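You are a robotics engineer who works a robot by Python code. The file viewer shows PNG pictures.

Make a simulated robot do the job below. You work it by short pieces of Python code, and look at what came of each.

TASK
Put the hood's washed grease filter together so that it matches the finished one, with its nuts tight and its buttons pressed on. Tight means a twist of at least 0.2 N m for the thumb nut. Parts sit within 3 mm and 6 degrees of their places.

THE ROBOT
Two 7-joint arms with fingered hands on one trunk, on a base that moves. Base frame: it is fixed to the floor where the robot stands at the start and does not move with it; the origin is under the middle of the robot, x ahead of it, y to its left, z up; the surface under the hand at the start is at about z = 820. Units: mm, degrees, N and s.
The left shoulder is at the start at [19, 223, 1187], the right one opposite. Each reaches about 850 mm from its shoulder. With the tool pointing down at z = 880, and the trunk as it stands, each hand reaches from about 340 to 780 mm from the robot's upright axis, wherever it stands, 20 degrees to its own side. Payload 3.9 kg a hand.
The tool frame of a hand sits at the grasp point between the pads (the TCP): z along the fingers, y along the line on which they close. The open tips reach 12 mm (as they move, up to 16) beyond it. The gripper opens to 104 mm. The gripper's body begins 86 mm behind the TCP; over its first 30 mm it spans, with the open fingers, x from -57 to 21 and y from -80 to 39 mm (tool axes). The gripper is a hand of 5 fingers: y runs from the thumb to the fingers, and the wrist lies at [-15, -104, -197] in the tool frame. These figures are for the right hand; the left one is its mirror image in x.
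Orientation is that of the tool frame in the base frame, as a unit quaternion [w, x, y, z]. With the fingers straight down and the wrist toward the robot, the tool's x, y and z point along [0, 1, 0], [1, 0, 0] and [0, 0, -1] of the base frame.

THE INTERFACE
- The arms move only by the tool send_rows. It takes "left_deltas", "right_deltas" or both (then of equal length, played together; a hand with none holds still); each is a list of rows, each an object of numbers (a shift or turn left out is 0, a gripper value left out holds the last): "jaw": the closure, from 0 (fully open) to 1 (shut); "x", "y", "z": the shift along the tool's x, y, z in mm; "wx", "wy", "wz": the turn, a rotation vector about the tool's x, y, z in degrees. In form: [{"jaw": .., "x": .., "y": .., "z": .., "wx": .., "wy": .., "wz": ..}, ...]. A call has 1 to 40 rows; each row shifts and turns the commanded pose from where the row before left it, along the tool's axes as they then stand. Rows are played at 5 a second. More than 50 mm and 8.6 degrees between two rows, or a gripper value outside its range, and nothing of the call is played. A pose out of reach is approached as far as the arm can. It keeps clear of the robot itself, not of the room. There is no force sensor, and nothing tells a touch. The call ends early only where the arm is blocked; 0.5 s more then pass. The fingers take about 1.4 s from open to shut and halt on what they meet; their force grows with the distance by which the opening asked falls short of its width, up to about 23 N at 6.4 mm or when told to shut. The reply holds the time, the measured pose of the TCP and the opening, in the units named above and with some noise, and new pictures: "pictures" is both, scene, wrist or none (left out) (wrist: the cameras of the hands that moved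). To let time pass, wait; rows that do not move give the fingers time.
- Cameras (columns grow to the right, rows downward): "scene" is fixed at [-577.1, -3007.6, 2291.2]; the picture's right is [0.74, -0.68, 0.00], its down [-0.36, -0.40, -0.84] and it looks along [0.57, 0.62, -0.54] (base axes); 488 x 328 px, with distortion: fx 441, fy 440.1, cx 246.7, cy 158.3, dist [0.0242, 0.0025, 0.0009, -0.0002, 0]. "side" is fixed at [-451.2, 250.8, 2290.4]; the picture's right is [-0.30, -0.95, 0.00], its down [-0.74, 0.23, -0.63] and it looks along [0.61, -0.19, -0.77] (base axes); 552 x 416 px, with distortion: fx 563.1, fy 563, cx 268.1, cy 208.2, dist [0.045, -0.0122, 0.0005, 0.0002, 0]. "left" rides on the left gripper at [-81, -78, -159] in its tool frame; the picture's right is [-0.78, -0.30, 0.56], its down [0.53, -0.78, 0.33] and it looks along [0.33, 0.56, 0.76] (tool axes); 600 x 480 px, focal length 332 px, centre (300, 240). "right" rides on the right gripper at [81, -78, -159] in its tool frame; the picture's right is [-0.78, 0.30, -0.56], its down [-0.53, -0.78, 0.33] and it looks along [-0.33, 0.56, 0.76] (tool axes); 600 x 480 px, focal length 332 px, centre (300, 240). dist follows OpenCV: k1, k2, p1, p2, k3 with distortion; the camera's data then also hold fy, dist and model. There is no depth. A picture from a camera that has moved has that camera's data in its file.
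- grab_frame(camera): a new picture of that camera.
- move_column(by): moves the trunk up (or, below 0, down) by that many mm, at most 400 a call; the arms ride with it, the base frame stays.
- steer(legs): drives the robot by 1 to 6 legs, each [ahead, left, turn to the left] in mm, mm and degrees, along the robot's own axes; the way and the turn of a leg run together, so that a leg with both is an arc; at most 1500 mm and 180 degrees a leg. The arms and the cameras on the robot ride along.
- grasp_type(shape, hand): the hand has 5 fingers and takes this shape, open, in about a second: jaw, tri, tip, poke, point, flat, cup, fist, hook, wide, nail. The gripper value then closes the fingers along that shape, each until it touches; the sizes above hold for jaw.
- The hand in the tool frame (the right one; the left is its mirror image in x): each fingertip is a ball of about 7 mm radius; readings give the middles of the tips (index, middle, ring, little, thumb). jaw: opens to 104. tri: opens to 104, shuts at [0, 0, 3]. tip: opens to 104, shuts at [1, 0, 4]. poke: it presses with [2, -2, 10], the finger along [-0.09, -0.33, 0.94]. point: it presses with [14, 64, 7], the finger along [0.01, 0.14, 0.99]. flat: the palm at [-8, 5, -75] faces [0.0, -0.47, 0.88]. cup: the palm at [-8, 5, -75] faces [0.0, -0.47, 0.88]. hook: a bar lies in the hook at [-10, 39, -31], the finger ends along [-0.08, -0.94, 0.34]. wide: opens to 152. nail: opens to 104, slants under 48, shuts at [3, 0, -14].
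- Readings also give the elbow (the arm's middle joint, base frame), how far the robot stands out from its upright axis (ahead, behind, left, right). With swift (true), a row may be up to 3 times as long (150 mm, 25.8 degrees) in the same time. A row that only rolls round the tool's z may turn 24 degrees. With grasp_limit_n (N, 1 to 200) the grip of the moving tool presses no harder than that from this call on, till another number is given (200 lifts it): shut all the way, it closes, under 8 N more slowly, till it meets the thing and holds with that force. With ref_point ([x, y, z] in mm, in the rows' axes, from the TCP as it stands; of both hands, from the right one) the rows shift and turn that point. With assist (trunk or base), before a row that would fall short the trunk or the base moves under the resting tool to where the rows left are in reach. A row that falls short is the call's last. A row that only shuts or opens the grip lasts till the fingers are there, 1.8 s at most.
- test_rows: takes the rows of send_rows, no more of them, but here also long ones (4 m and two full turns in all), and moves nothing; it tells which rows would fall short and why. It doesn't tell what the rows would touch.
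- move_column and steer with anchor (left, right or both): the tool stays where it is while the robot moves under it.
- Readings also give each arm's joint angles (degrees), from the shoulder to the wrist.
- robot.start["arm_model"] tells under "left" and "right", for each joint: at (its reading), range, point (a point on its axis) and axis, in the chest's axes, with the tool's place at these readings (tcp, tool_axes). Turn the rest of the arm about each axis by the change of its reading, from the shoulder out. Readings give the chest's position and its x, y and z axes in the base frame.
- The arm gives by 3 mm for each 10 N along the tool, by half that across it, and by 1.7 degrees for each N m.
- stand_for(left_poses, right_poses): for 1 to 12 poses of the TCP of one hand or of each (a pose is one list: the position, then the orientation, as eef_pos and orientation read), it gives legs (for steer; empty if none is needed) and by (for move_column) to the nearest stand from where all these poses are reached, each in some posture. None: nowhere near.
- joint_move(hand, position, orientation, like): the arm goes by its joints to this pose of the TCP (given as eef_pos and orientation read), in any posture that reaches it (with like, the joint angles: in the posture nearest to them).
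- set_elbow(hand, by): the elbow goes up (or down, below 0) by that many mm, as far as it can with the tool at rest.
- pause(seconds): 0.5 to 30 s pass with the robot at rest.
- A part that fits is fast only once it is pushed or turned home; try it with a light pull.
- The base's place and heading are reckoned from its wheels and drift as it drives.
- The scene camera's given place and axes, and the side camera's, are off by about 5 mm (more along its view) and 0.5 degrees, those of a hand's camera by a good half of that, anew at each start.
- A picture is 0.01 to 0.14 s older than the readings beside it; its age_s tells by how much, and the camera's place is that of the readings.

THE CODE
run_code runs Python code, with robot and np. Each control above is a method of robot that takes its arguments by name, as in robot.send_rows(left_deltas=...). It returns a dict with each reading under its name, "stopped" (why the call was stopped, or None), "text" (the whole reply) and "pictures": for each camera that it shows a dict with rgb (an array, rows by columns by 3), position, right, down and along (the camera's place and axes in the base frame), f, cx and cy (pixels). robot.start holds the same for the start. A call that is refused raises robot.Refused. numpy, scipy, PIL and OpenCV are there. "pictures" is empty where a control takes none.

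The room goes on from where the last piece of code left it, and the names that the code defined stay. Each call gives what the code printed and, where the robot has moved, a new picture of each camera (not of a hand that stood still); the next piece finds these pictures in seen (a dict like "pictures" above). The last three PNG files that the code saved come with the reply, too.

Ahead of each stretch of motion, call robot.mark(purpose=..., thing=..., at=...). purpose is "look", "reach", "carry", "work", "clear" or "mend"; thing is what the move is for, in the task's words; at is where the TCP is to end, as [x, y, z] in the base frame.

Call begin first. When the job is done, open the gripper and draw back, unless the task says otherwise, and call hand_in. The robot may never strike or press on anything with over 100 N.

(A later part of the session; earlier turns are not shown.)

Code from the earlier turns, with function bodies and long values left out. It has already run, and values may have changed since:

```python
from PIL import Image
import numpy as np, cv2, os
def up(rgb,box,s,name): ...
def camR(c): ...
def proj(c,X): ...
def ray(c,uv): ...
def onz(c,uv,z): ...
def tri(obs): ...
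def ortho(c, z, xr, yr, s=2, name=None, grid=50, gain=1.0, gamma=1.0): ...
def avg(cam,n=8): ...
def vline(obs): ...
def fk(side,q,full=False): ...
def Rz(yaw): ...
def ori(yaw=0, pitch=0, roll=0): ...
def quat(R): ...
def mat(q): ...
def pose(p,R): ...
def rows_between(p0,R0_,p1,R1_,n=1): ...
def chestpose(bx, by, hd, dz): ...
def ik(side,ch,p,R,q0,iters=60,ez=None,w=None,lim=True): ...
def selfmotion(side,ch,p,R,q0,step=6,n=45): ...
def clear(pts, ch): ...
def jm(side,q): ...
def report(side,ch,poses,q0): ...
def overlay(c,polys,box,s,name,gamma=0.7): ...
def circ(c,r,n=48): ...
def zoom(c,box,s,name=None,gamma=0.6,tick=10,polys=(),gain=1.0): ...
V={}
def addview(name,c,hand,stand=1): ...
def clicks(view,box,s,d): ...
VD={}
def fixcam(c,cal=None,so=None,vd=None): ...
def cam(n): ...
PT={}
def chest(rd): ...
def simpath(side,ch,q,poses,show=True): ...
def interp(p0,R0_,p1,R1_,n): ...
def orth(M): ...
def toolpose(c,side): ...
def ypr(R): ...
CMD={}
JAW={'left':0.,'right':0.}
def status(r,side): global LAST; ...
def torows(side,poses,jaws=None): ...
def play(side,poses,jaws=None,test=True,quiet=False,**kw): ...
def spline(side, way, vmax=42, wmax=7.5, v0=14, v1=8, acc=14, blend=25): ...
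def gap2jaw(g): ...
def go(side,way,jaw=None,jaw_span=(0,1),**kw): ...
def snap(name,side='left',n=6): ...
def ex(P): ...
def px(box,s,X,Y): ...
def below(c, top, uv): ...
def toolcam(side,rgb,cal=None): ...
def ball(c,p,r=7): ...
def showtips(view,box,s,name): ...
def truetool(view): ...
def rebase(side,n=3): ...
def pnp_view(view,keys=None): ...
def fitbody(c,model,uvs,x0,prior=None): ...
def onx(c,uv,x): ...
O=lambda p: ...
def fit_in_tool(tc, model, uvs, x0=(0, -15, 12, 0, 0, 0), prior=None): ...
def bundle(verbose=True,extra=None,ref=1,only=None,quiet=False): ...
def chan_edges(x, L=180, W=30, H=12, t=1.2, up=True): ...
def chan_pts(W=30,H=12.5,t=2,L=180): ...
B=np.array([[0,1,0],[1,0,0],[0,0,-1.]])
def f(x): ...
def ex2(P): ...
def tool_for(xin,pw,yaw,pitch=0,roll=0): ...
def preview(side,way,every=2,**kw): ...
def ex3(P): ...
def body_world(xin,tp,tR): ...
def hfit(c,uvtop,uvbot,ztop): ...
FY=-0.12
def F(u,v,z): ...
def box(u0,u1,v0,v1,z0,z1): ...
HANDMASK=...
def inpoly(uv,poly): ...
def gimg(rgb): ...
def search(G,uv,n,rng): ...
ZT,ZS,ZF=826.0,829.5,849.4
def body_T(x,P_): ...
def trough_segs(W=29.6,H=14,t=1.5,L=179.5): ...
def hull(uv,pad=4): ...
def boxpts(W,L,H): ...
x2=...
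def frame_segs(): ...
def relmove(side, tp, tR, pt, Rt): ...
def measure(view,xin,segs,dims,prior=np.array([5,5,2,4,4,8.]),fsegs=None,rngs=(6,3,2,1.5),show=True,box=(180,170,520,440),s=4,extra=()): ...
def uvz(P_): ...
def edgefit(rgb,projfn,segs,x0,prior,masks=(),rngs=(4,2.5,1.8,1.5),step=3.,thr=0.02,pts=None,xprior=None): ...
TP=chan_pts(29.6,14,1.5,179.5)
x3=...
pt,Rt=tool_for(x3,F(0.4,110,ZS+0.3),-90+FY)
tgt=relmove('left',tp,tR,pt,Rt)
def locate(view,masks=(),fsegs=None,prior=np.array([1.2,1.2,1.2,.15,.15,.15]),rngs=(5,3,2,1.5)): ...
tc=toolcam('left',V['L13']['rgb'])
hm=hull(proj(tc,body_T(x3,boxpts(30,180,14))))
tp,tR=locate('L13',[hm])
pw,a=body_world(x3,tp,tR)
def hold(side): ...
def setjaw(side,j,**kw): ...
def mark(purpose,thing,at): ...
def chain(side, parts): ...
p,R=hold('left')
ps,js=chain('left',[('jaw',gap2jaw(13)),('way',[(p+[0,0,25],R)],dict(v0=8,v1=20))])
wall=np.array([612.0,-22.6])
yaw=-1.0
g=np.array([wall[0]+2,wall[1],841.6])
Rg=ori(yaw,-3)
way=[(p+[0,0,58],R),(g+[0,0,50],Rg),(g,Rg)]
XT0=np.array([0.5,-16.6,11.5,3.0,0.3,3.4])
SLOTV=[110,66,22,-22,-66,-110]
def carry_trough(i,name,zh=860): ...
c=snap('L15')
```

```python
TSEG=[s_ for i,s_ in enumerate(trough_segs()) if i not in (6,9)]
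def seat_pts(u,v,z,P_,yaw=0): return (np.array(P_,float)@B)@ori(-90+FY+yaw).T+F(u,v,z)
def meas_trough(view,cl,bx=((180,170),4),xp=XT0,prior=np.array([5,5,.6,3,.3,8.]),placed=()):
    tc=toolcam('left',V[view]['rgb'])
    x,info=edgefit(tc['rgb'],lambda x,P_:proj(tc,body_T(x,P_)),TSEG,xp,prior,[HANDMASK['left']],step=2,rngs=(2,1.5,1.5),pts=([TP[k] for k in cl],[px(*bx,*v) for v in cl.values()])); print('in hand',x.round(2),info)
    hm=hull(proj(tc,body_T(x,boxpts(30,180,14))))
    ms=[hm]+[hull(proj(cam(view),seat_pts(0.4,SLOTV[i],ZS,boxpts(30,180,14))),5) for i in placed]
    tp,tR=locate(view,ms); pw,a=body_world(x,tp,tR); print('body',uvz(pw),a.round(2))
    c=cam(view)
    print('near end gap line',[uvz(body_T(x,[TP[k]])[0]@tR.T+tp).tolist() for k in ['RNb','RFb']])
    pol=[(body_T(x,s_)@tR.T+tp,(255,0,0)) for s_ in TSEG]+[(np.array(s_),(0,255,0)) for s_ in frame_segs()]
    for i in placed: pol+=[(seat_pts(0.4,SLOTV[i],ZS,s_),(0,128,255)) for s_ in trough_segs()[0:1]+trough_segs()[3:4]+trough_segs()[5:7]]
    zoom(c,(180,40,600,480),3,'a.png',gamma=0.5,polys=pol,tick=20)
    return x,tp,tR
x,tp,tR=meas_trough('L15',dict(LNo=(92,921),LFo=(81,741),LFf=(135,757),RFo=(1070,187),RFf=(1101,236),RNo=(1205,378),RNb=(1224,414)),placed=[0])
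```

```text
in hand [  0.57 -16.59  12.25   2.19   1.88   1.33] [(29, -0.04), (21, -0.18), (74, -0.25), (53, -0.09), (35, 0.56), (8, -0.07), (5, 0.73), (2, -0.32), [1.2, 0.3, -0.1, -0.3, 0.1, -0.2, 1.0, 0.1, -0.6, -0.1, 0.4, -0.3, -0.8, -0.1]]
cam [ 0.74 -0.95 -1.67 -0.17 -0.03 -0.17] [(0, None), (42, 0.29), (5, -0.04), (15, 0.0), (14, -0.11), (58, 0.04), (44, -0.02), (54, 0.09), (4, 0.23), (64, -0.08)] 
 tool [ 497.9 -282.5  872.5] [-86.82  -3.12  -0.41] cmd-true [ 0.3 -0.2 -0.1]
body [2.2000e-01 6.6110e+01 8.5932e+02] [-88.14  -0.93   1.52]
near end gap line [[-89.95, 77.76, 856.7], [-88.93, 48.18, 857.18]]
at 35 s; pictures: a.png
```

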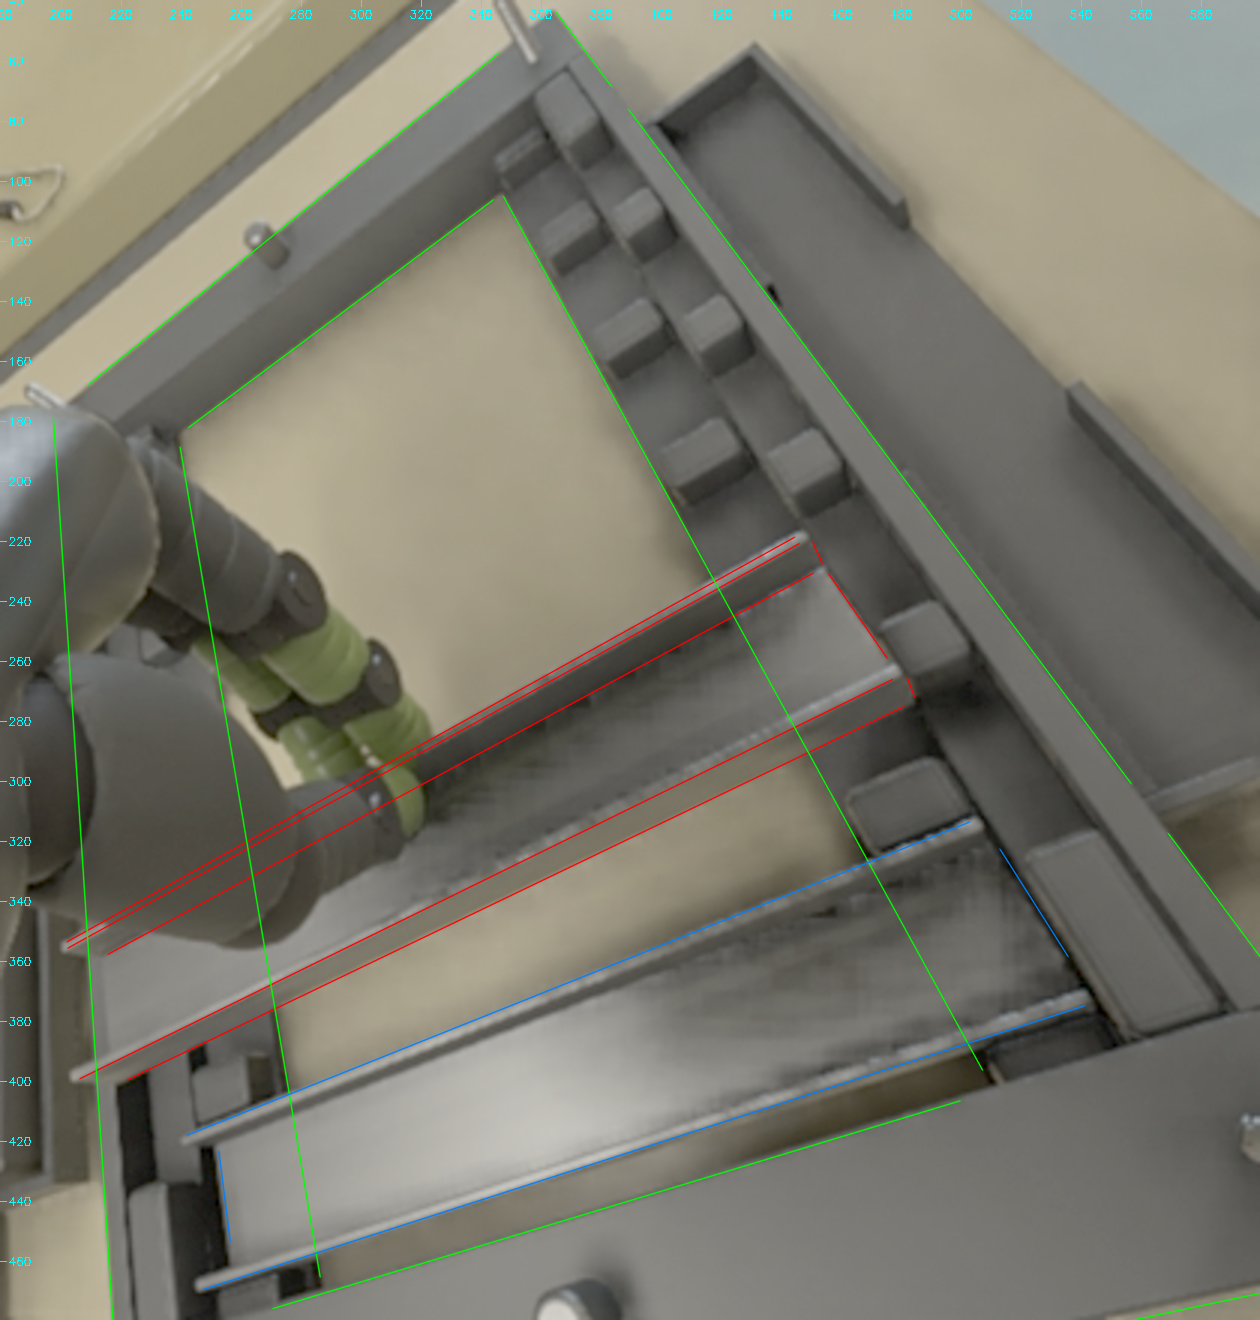

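```python
def lower(x,tp,tR,pw,name,yaw=-90,side='left',hs=None,rollk=1.0):
    x=x.copy(); x[4]*=rollk
    pt,Rt=tool_for(x,pw,yaw+FY); tgt=relmove(side,tp,tR,pt,Rt); mark('carry',name,pt)
    h0=CMD[side][0][2]-tgt[0][2]; hs=hs or [h0-3,h0-8,h0*0.5,7,3,0]
    p0,R0_=CMD[side]; mid=interp(p0,R0_,tgt[0],tgt[1],3)[1]
    ps=[(np.r_[mid[0][:2],tgt[0][2]+hs[0]],mid[1])]+[(tgt[0]+[0,0,h],tgt[1]) for h in hs[1:]]
    return play(side,ps)
def check_trough(view,x,i,placed=()):
    tc=toolcam('left',V[view]['rgb']); hm=hull(proj(tc,body_T(x,boxpts(30,180,14))))
    ms=[hm]+[hull(proj(cam(view),seat_pts(0.4,SLOTV[j],ZS,boxpts(30,180,14))),5) for j in placed]
    tp,tR=locate(view,ms); pw,a=body_world(x,tp,tR); print('body if unmoved in hand',uvz(pw),a.round(2))
    zoom(cam(view),(180,170,520,440),4,'a.png',gamma=0.5,polys=[(seat_pts(0.4,SLOTV[i],ZS,s_),(0,128,255)) for s_ in trough_segs()[0:1]+trough_segs()[3:4]+trough_segs()[5:7]])
r=lower(x,tp,tR,F(0.4,SLOTV[1],ZS+0.3),'second lower baffle channel',rollk=0.8)
snap('L16'); check_trough('L16',x,1,[0])
```

```text
t 36.4 stop None | cmd [ 498.  -283.   842.6] [-88.6  -2.   -1.5] | cam-tcp [ 497.2 -283.   843.6] [-88.69  -1.87  -1.47] | read [498.8, -281.9, 844.9] gap 0.1
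   q [38.3, 17.3, -27.7, 86.1, 57.7, -81.8, -38.4] elbow [310.2, 33.7, 943.2] chest z 1187.3 tips [[-7.7, 3.6, 4.4], [9.7, 5.0, 4.4], [24.5, -4.0, -64.5], [37.2, -6.2, -70.6], [0.3, -6.9, 1.2]]
   !! left joints allow a turn about the tool's z of [130.0, -120.0]
cam [ 0.01  0.64 -1.88 -0.31  0.02 -0.02] [(0, None), (23, -0.08), (5, 0.05), (15, -0.01), (18, -0.29), (57, 0.06), (42, 0.04), (56, 0.11), (2, 0.3), (64, -0.04)] 
 tool [ 496.5 -282.3  845.1] [-88.86  -2.12  -1.53] cmd-true [ 1.6 -0.7 -2.5]
body if unmoved in hand [ -0.85  66.51 832.2 ] [-9.021e+01  5.000e-02  3.800e-01]
at 36 s; pictures: scene, left, side, a.png
```

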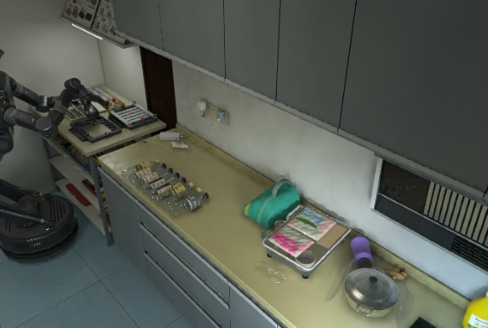

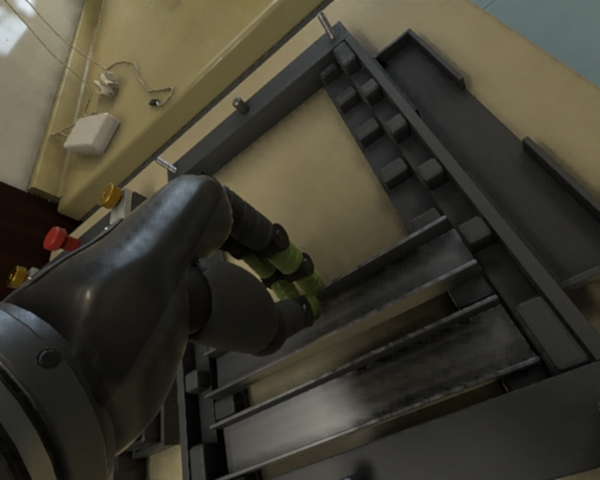

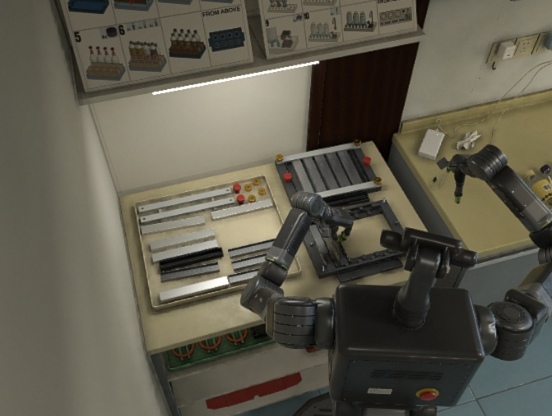

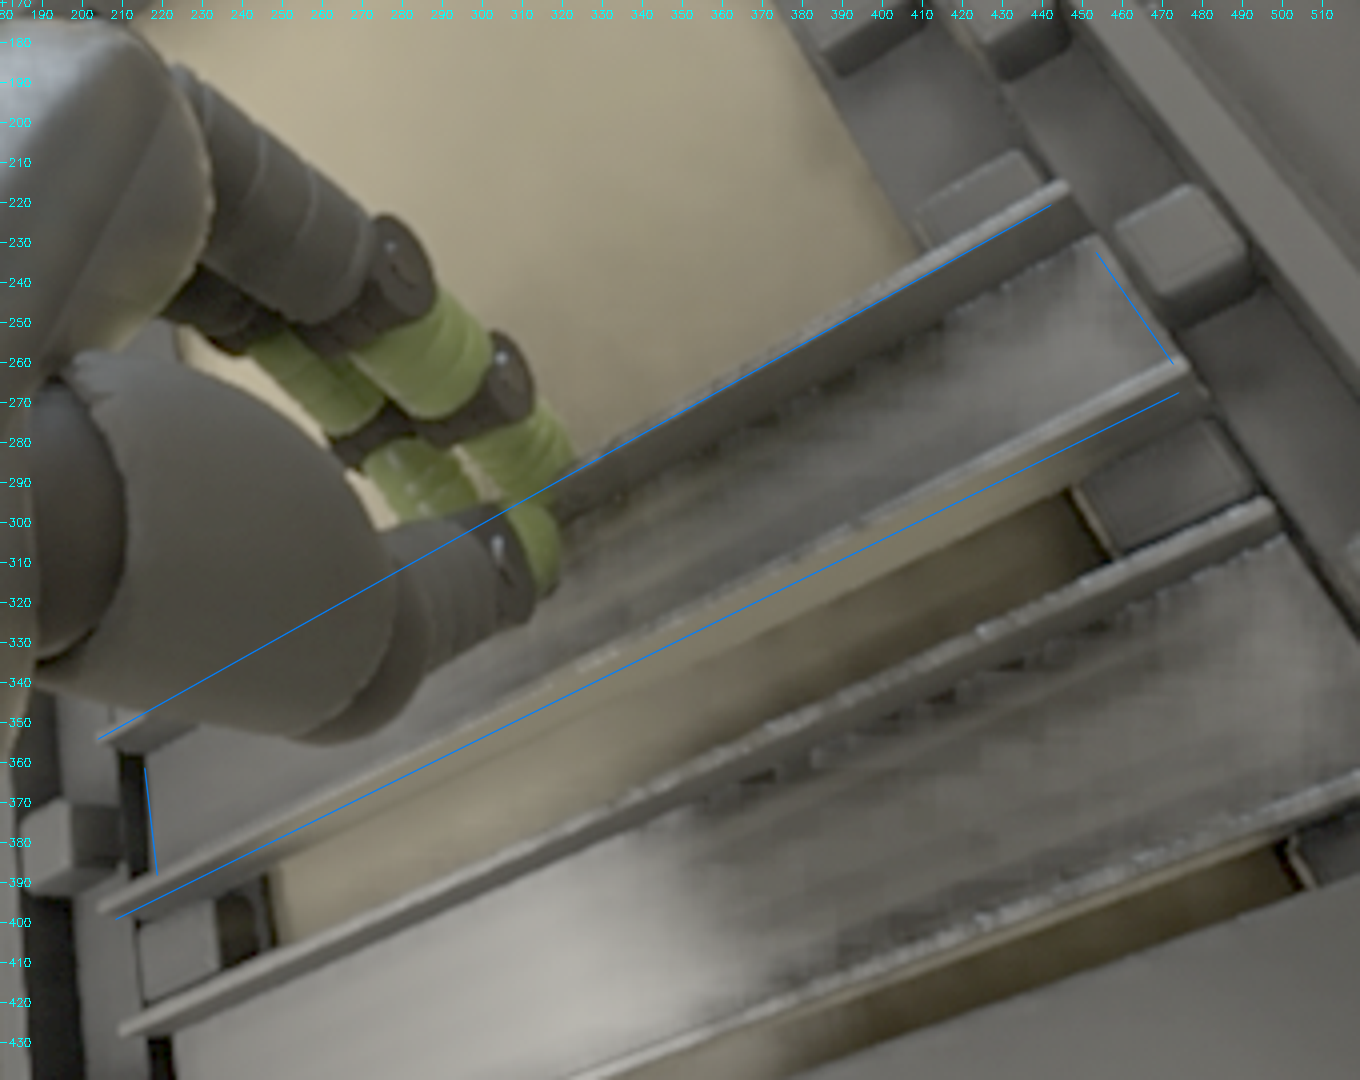

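```python
xx,tp,tR=meas_trough('L16',dict(LNo=(96,913),LFo=(93,738),LFf=(143,757),RFo=(1062,179),RFf=(1097,236),RNo=(1190,366),RNb=(1211,404)),xp=x,prior=np.array([3,3,2,6,4,4.]),placed=[0])
print([uvz(body_T(xx,[TP[k]])[0]@tR.T+tp).tolist() for k in ['RNb','RFb','LNb','LFb']])
a=zoom(cam('L16'),(410,190,520,320),8,None,gamma=0.5); b_=zoom(cam('L16'),(180,320,260,450),8,None,gamma=0.5)
Image.fromarray(np.hstack([b_,a])).save('b.png'); os.remove('a.png')
```

```text
in hand [  0.86 -17.1   10.82   6.36  -0.34   1.87] [(29, -0.52), (26, -0.33), (72, 0.0), (49, 0.03), (33, 0.67), (9, 0.08), (4, 0.09), (4, -0.04), [0.2, 0.6, -0.2, -0.5, 1.1, -0.2, 0.6, 0.3, -0.2, -0.9, 0.6, 0.3, 1.5, 1.7]]
cam [ 0.    0.64 -1.88 -0.31  0.02 -0.01] [(0, None), (23, -0.08), (5, 0.05), (15, -0.02), (18, -0.29), (57, 0.06), (42, 0.04), (55, 0.11), (2, 0.3), (64, -0.04)] 
 tool [ 496.5 -282.3  845.1] [-88.86  -2.12  -1.53] cmd-true [ 1.6 -0.7 -2.5]
body [-5.400e-01  6.709e+01  8.336e+02] [-90.92   4.18  -1.91]
near end gap line [[-90.03, 82.88, 837.65], [-90.44, 53.36, 835.5]]
[[-90.03, 82.88, 837.65], [-90.44, 53.36, 835.5], [89.36, 80.81, 831.7], [88.95, 51.29, 829.54]]
at 36 s; pictures: b.png
```

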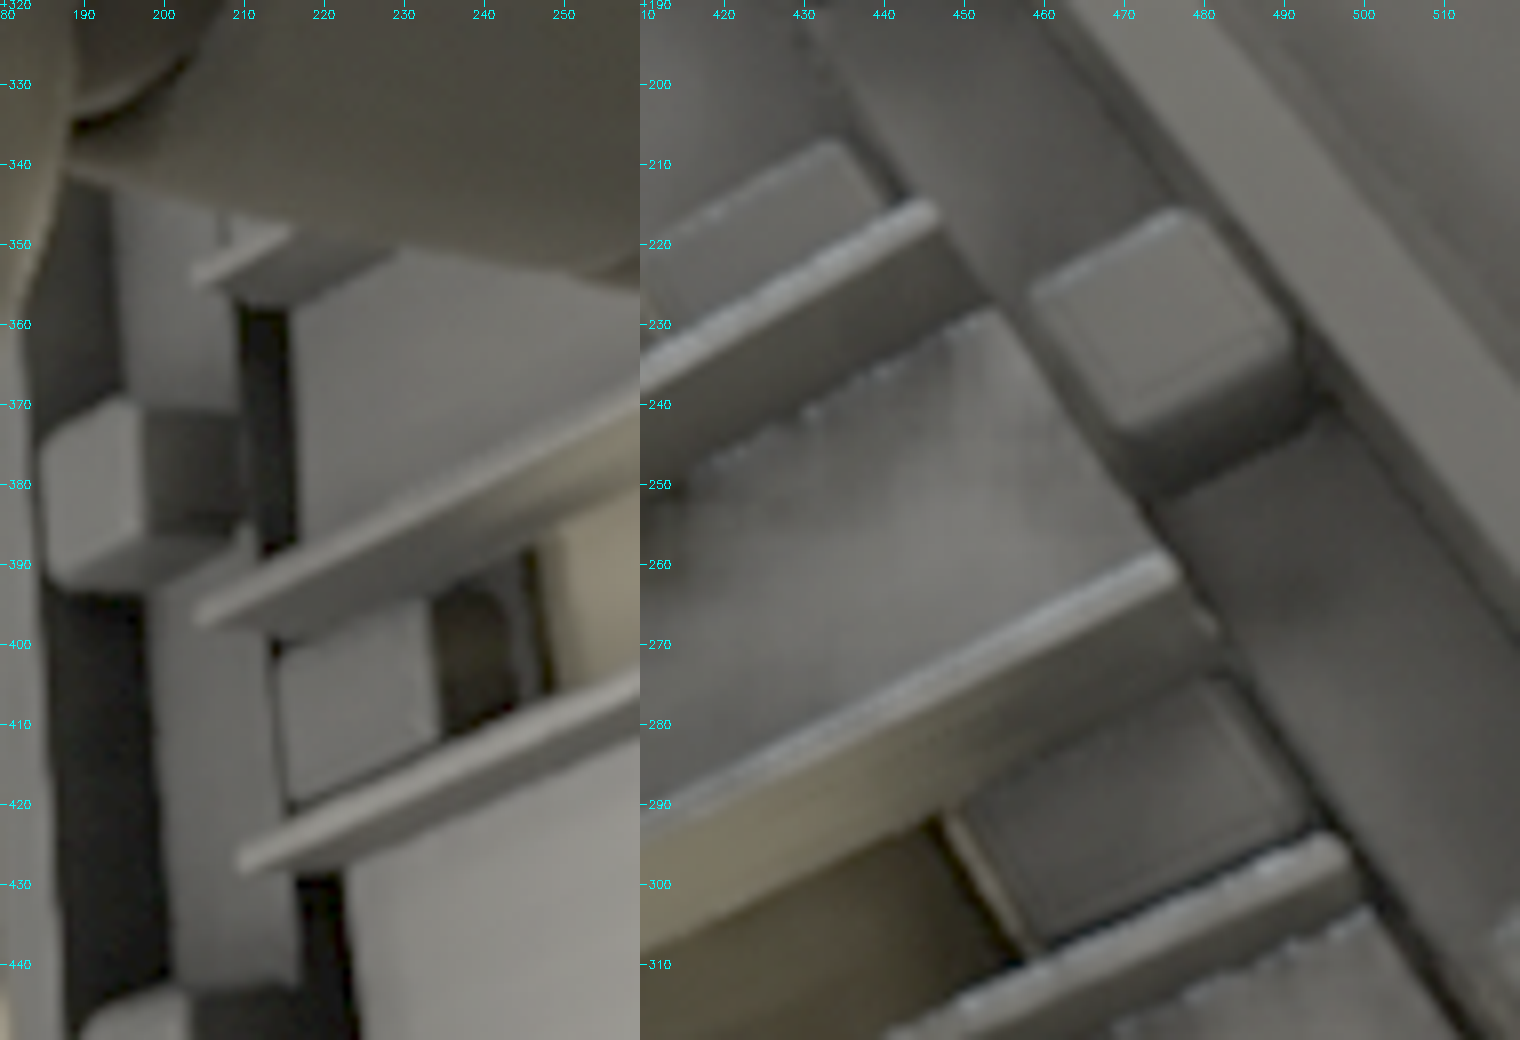

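```python
xm=xx.copy(); xm[3]=3.5; xm[4]=0.3; xm[2]=11.3
pt,Rt=tool_for(xm,F(0.7,65.8,ZS),-90+FY)
print(pt.round(1),ypr(Rt).round(2))
off=np.array([0.8,-0.3,-0.3])   # cmd minus true in free air here
mark('mend','second lower baffle channel',pt)
p0,R0_=hold('left'); t=pt+off; Rc=Rz(0.2)@Rt
r=play('left',[(np.r_[p0[:2],846.5],R0_),(np.r_[t[:2],846.5],Rc),(t+[0,0,2.5],Rc),(t,Rc)])
snap('L17'); check_trough('L17',xm,1,[0])
```

```text
[ 497.7 -283.3  841.8] [-88.24  -3.49  -0.36]
t 37.6 stop None | cmd [ 498.5 -283.6  841.5] [-88.   -3.5  -0.4] | cam-tcp [ 498.9 -282.8  841.4] [-88.1   -3.17  -0.16] | read [498.6, -282.8, 840.2] gap 0.1
   q [36.9, 17.6, -27.3, 87.4, 57.1, -79.9, -38.7] elbow [304.4, 37.1, 939.8] chest z 1188.6 tips [[-7.7, 3.6, 4.4], [7.3, 5.6, 4.1], [24.5, -4.0, -64.5], [37.2, -6.2, -70.6], [0.3, -6.9, 1.2]]
   !! left joints allow a turn about the tool's z of [140.0, -120.0]
cam [ 0.55 -0.46 -0.52 -0.26 -0.08 -0.13] [(0, None), (34, 0.75), (4, -0.05), (15, -0.08), (16, -0.25), (57, 0.05), (43, -0.01), (57, 0.14), (2, 0.53), (63, -0.03)] 
 tool [ 497.5 -283.4  841.8] [-88.37  -3.29  -0.2 ] cmd-true [ 0.9 -0.2 -0.2]
body if unmoved in hand [6.300e-01 6.571e+01 8.295e+02] [-90.24   0.21   0.15]
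at 38 s; pictures: scene, left, side, a.png
```

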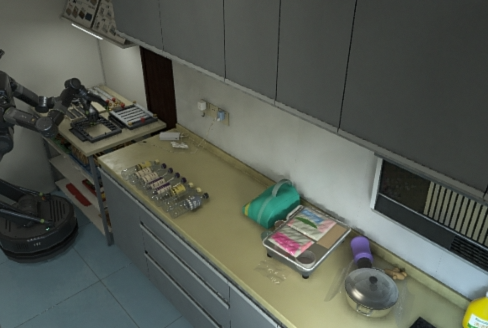

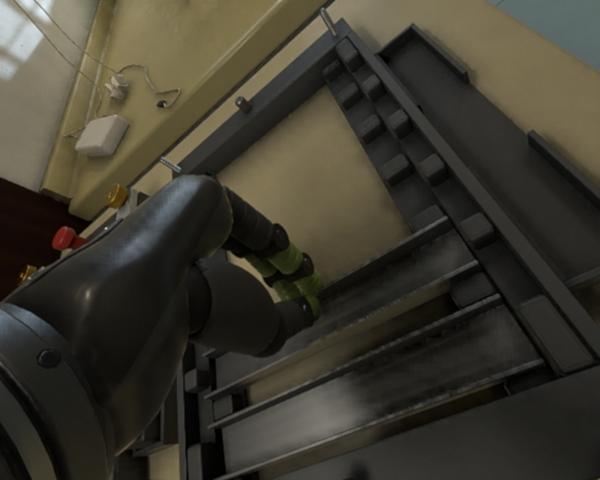

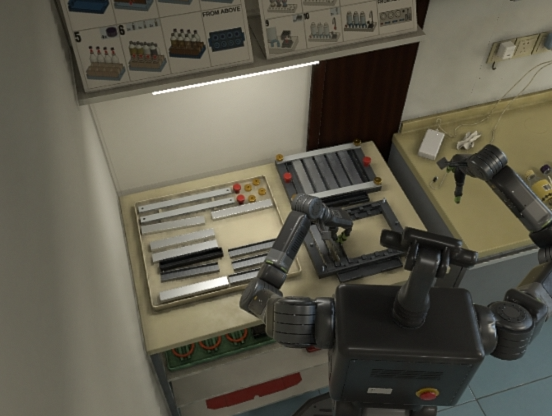

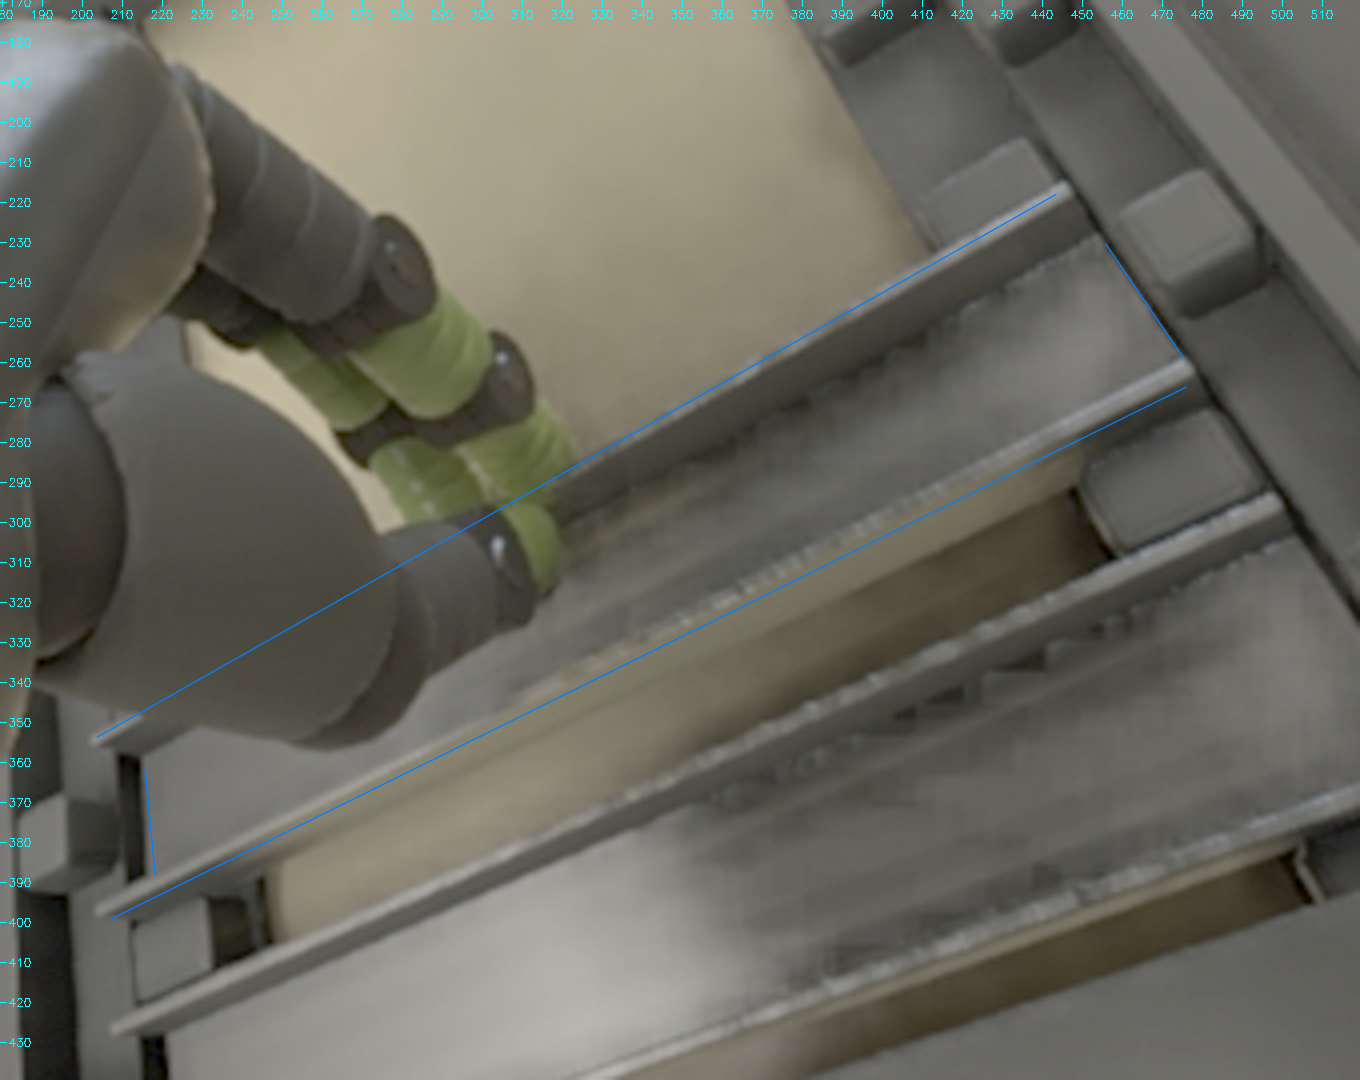

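```python
print([(k,PT[k].round(1)) for k in ['t3RF','t3LF','t3RN','t2RF','t2RN']])
def release_and_reach(name_old,name,wall,yaw,zt=897,zg=841.6):
    p,R=hold('left'); mark('clear',name_old,p+[0,0,25])
    ps,js=chain('left',[('jaw',gap2jaw(13)),('way',[(p+[0,0,25],R)],dict(v0=8,v1=20))]); r=play('left',ps,js,quiet=True)
    g=np.r_[np.array(wall)+2*np.array([np.cos(np.radians(yaw)),np.sin(np.radians(yaw))]),zg]; Rg=ori(yaw,-3); mark('reach',name,g)
    way=[(np.r_[p[:2],zt],R),(np.r_[g[:2],zt-5],Rg),(g,Rg)]
    return go('left',way,v0=20,v1=4,acc=9,blend=20)
w=(PT['t3RF']+PT['t3LF'])/2; d=PT['t3LF']-PT['t3RF']; yaw=-np.degrees(np.arctan2(d[0],d[1])); print(w,yaw)
r=release_and_reach('second lower baffle channel','third lower baffle channel',[w[0]-0.7,w[1]],yaw)
c=snap('L18'); zoom(c,(170,120,600,480),3.1,'a.png',gamma=0.7)
```

```text
[('t3RF', array([ 562.7, -112.1,  842.1])), ('t3LF', array([566.5,  68.4, 842. ])), ('t3RN', array([ 533.9, -112.5,  841. ])), ('t2RF', array([ 514.8, -111.1,  841.1])), ('t2RN', array([ 486. , -110.7,  841.1]))]
[564.5946082  -21.87126258 842.08901964] -1.2202165694507425
t 43.8 stop None | cmd [565.9 -21.9 841.6] [-1.2 -3.  -0. ] | cam-tcp [567.1 -22.  843.8] [-1.22 -3.04  0.46] | read [566.6, -21.0, 841.9] gap 12.7
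   q [13.3, 28.1, -2.6, 110.2, 12.0, -82.7, 27.6] elbow [214.6, 137.3, 910.3] chest z 1187.6 tips [[-9.4, 12.6, 4.1], [7.9, 13.0, 4.0], [25.2, -7.3, -54.6], [36.1, -8.8, -61.8], [0.7, -15.6, 2.8]]
   !! left joints allow a turn about the tool's z of [210.0, -190.0]
at 44 s; pictures: scene, left, side, a.png
```

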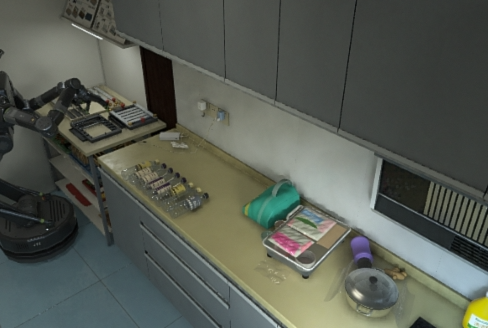

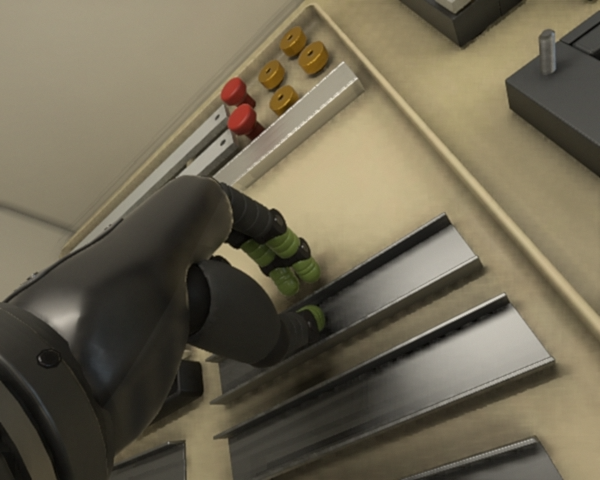

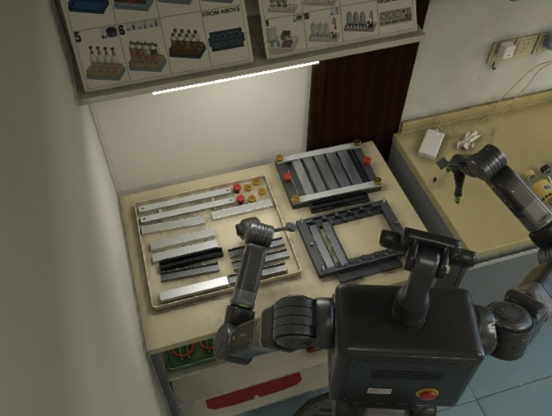

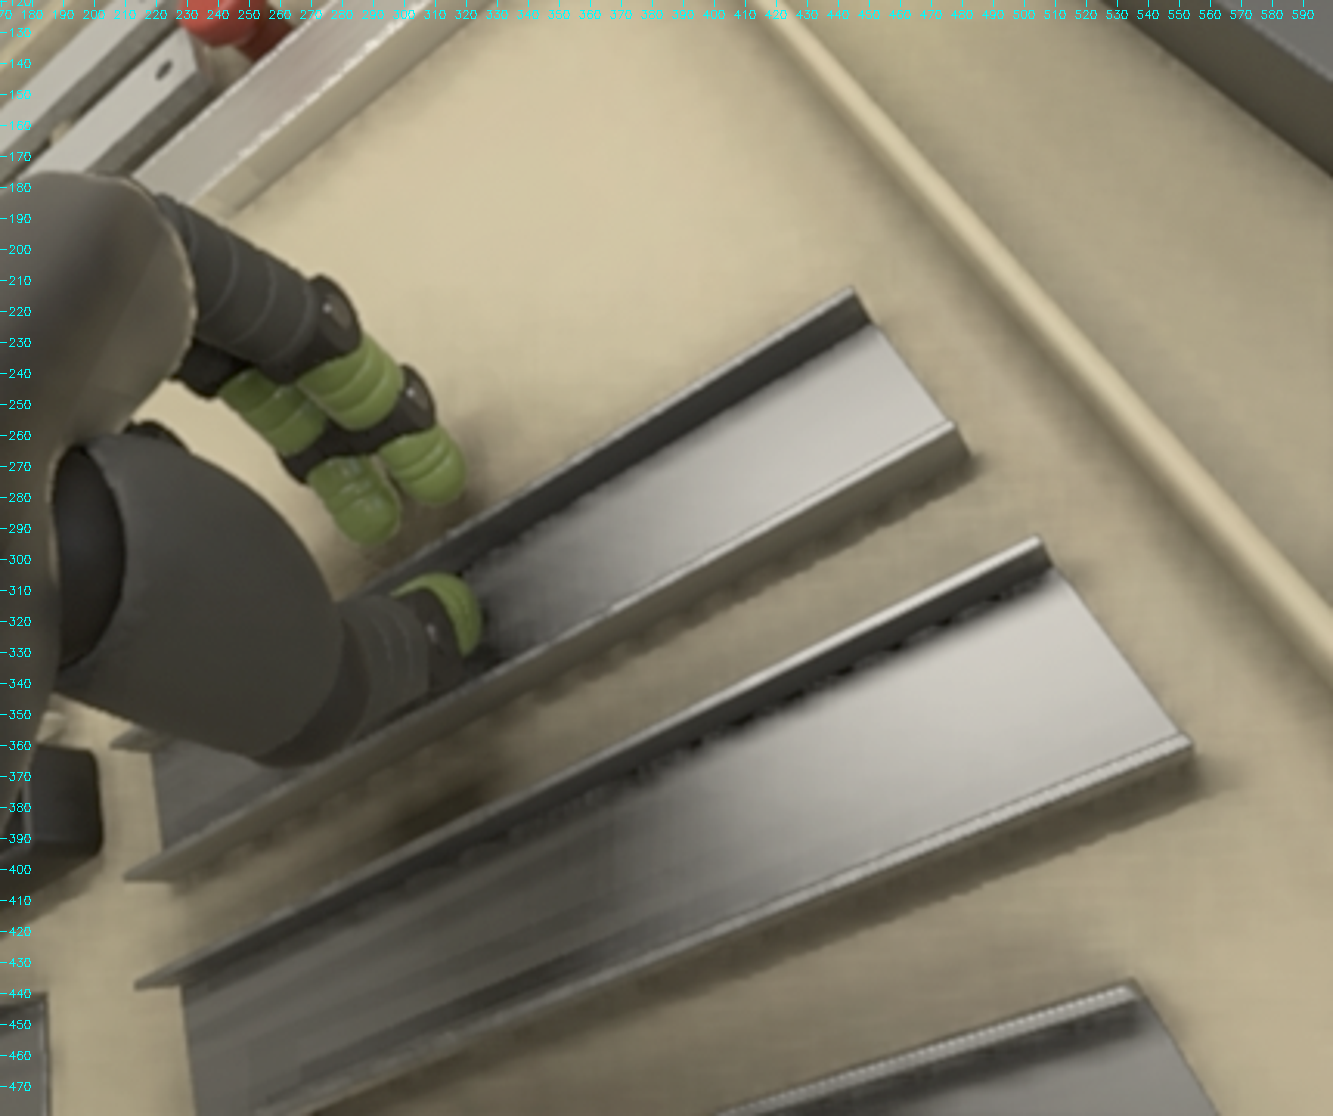

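```python
XT0=np.array([0.7,-16.7,11.7,3.0,0.8,2.2])
r=carry_trough(2,'third lower baffle channel',zh=857)
c=snap('L19'); zoom(c,(180,170,520,440),4,'a.png',gamma=0.5)
```

```text
t 45.1 stop None | cmd [565.9 -21.9 841.6] [-1.2 -3.  -0. ] | cam-tcp [566.1 -22.7 842.8] [-1.31 -3.07  0.5 ] | read [566.5, -22.1, 841.1] gap 0.0
   q [13.4, 28.0, -2.7, 110.2, 11.8, -82.7, 27.7] elbow [214.6, 137.3, 910.3] chest z 1187.6 tips [[-8.1, 4.9, 3.2], [7.7, 4.0, 3.3], [25.0, -7.7, -58.2], [35.6, -6.8, -64.6], [0.0, -6.6, 2.1]]
   !! left joints allow a turn about the tool's z of [210.0, -190.0]
t 49.2 stop None | cmd [ 497.6 -326.8  869.6] [-87.9  -3.   -0.9] | cam-tcp [ 498.4 -328.6  868.2] [-87.71  -2.61  -0.72] | read [499.5, -327.3, 868.3] gap 0.0
   q [42.7, 12.3, -30.0, 83.5, 54.4, -81.4, -34.2] elbow [320.1, -0.7, 955.9] chest z 1188.2 tips [[-9.2, 4.2, 3.6], [7.7, 4.0, 3.3], [25.2, -4.7, -66.3], [36.9, -7.1, -71.3], [0.4, -7.6, 1.8]]
   !! left joints allow a turn about the tool's z of [80.0, -120.0]
at 49 s; pictures: scene, left, side, a.png
```

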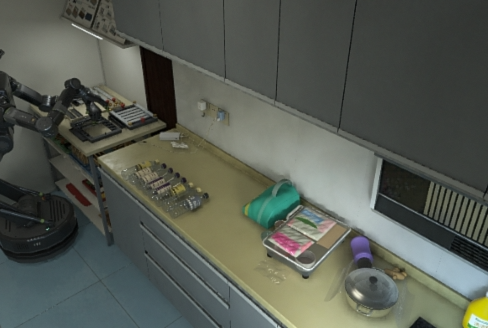

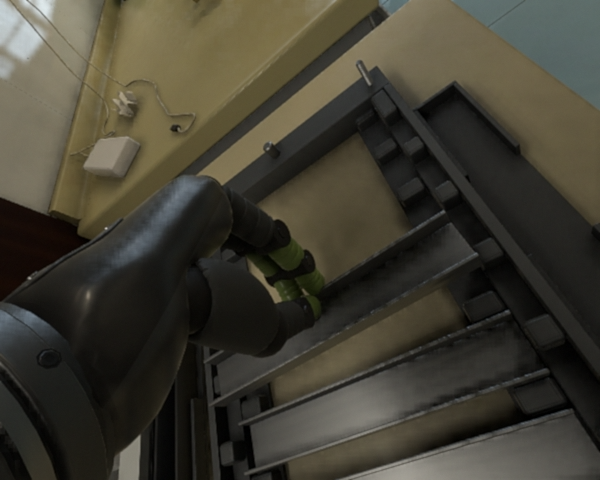

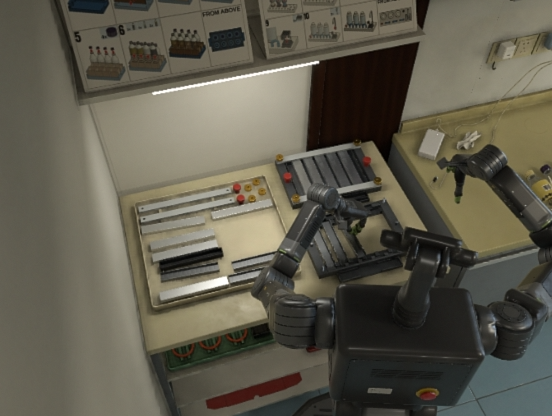

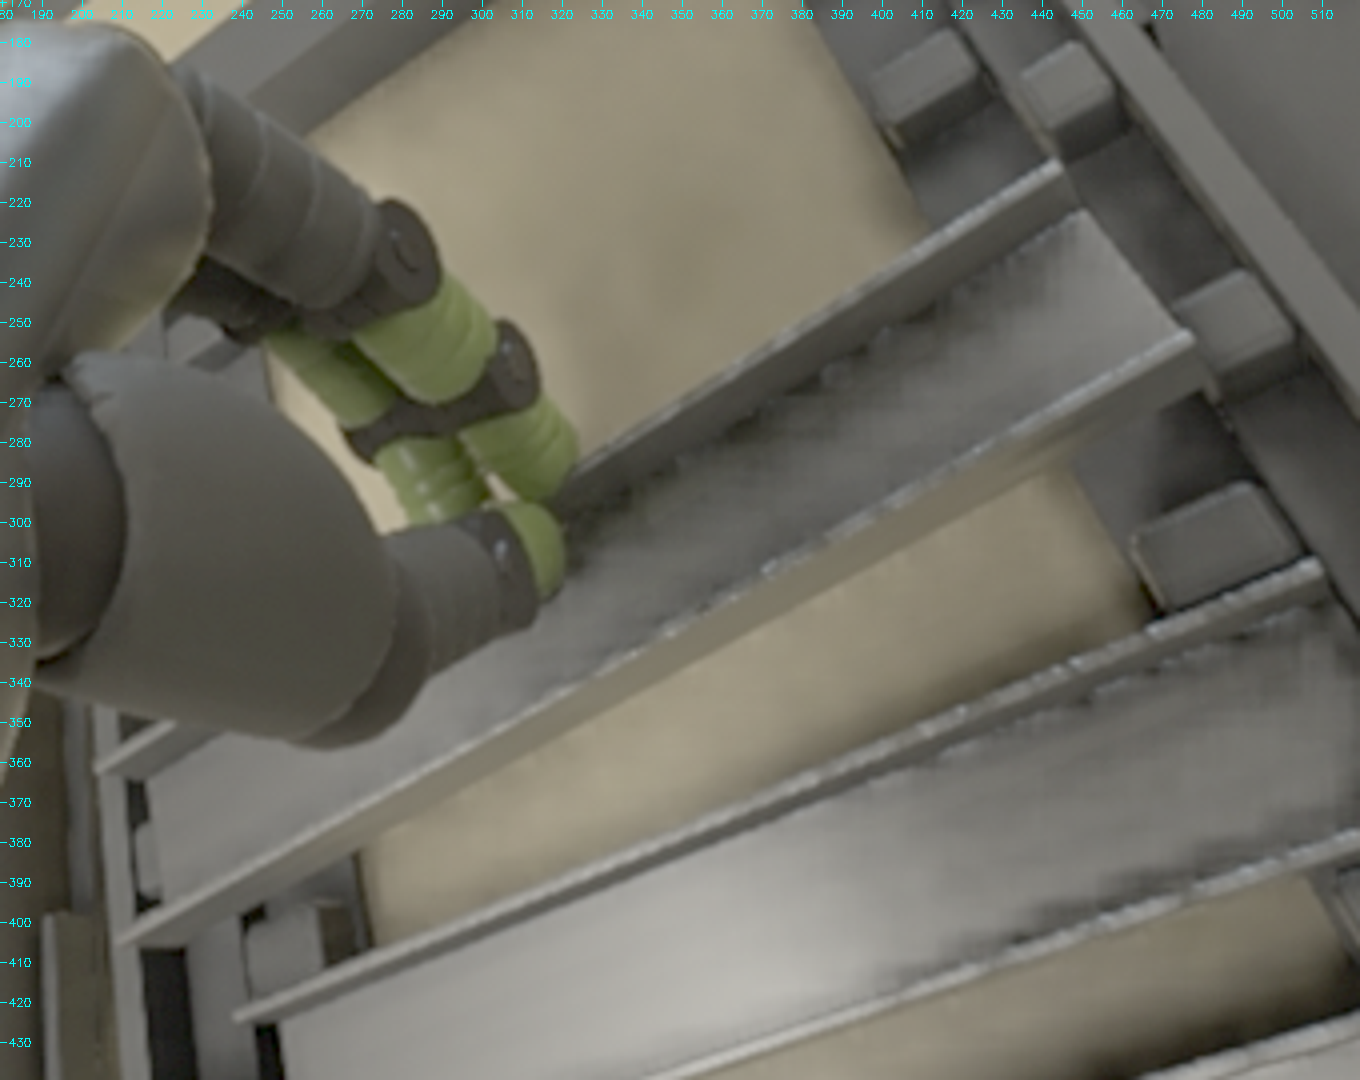

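```python
x,tp,tR=meas_trough('L19',dict(LNo=(112,945),LFo=(93,766),LFf=(146,779),RFo=(1053,158),RFf=(1085,210),RNo=(1196,338),RNb=(1216,380)),placed=[0,1])
```

```text
in hand [ -0.56 -16.81  12.46   1.95   0.77  -1.24] [(30, -0.14), (27, -0.11), (77, -0.27), (54, 0.08), (36, 0.69), (9, 0.16), (2, -1.05), (4, -0.11), [1.1, 0.6, -0.0, -0.3, 0.6, 0.1, 1.0, 0.5, -0.2, -0.5, 0.6, 0.5, -0.3, -0.6]]
cam [ 0.18  0.26  0.09 -0.26 -0.06 -0.07] [(0, None), (0, None), (0, None), (15, -0.15), (13, -0.19), (47, -0.02), (33, 0.04), (42, 0.09), (5, 0.54), (57, -0.08)] 
 tool [ 497.9 -329.1  868.1] [-87.93  -2.76  -0.79] cmd-true [-0.3  2.4  1.5]
body [-5.2000e-01  1.9710e+01  8.5481e+02] [-8.67e+01 -8.00e-01 -6.00e-02]
near end gap line [[-90.99, 29.13, 854.7], [-89.23, -0.41, 855.11]]
at 49 s; pictures: a.png
```

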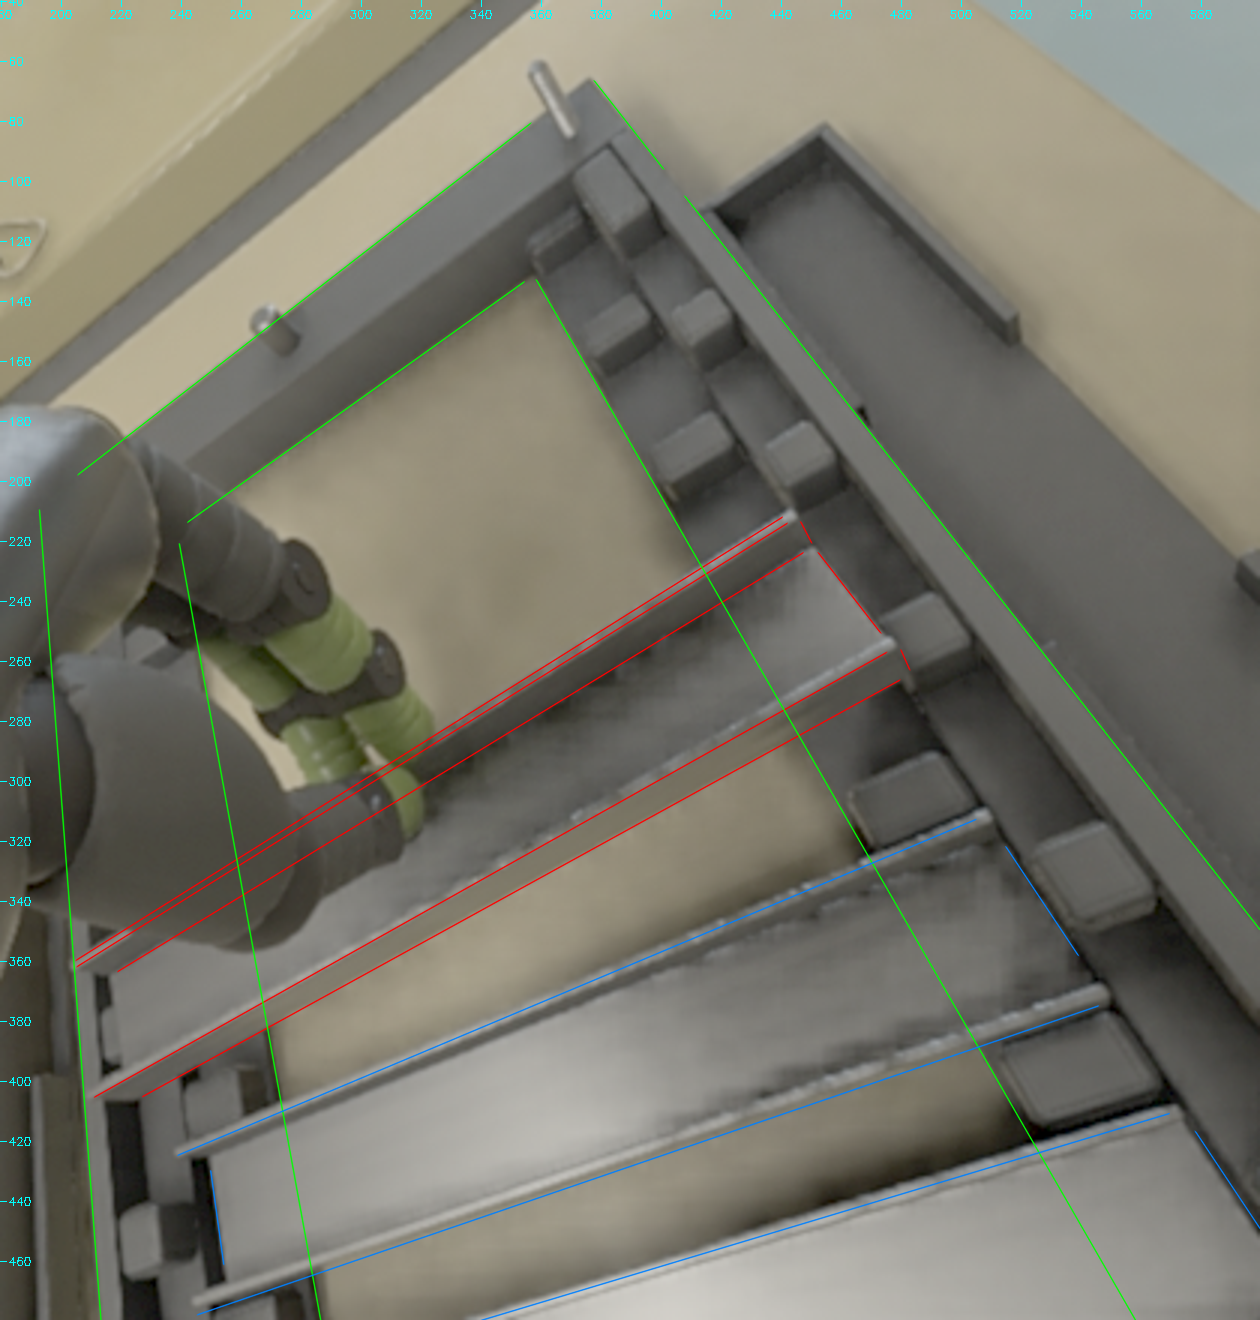

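```python
base_segs=frame_segs
def teeth_segs():
    out=[]
    for v in (88,44,0,-44,-88):
        for s_ in (-1,1): out.append((F(-86,v+s_*5.3,839.0),F(-75,v+s_*5.3,839.0)))
    for v in (66,22,-22,-66):
        for s_ in (-1,1): out.append((F(-101,v+s_*5.3,848.0),F(-93.5,v+s_*5.3,848.0)))
    return out
for v,xb in [('L11',x2),('L12',x2),('L15',XT0),('L19',x)]:
    c=cam(v); tc=toolcam('left',V[v]['rgb']); hm=hull(proj(tc,body_T(xb,boxpts(30,180,14))))
    res_=[]
    for s_ in teeth_segs():
        try:
            y,info=edgefit(c['rgb'],lambda x,P_:proj(c,P_+x[0]*np.array([0,1,0])),[s_],[0.],np.array([5.]),[HANDMASK['left'],hm],rngs=(3,2),step=1.5,thr=0.012)
            res_.append(round(y[0],1) if info[0][0]>2 else None)
        except Exception as e: res_.append(None)
    print(v,[(res_[i],res_[i+1]) for i in range(0,len(res_),2)].__repr__().replace('np.float64',''))
ims=[ortho(cam(v),z,(385,435),(-490,-190),4.4,None,grid=0,gamma=0.5) for z in (839.2,848.2) for v in ('L11','L15','L19')]
for im,k in zip(ims,range(6)):
    for vv in ((88,44,0,-44,-88) if k<3 else (66,22,-22,-66)):
        p=F(-80.5 if k<3 else -97.3,vv,0); cv2.drawMarker(im,(int(round((-190-p[1])*4.4)),int(round((435-p[0])*4.4))),(255,0,0),cv2.MARKER_CROSS,14,1)
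Image.fromarray(np.vstack(ims)).save('a.png')
```

```text
L11 [(None, None), ((-0.4), (0.3)), ((-0.3), (0.7)), ((-0.2), (0.9)), ((-0.5), (1.3)), ((-1.0), (-0.2)), ((-0.9), (-0.2)), ((-1.1), (-0.1)), ((-1.6), (0.0))]
L12 [(None, None), ((-0.5), (0.4)), ((-0.3), (0.7)), ((-0.4), (1.0)), ((-0.7), (1.4)), ((-1.2), (-0.3)), ((-1.2), (-0.3)), ((-1.6), (-0.2)), ((-2.2), (-0.2))]
L15 [((-1.3), (0.5)), (None, None), ((-0.6), (0.4)), ((-0.5), (0.7)), ((-0.5), (1.1)), ((-1.4), (-0.5)), ((-1.2), (-0.3)), ((-1.3), (-0.3)), ((-1.6), (-0.2))]
L19 [(None, (0.9)), (None, (-0.1)), (None, None), ((-0.6), (0.1)), ((-0.5), (0.5)), ((-0.4), (1.1)), ((-1.6), (-0.9)), ((-1.6), (-0.6)), ((-1.4), (-0.5))]
at 49 s; pictures: a.png
```

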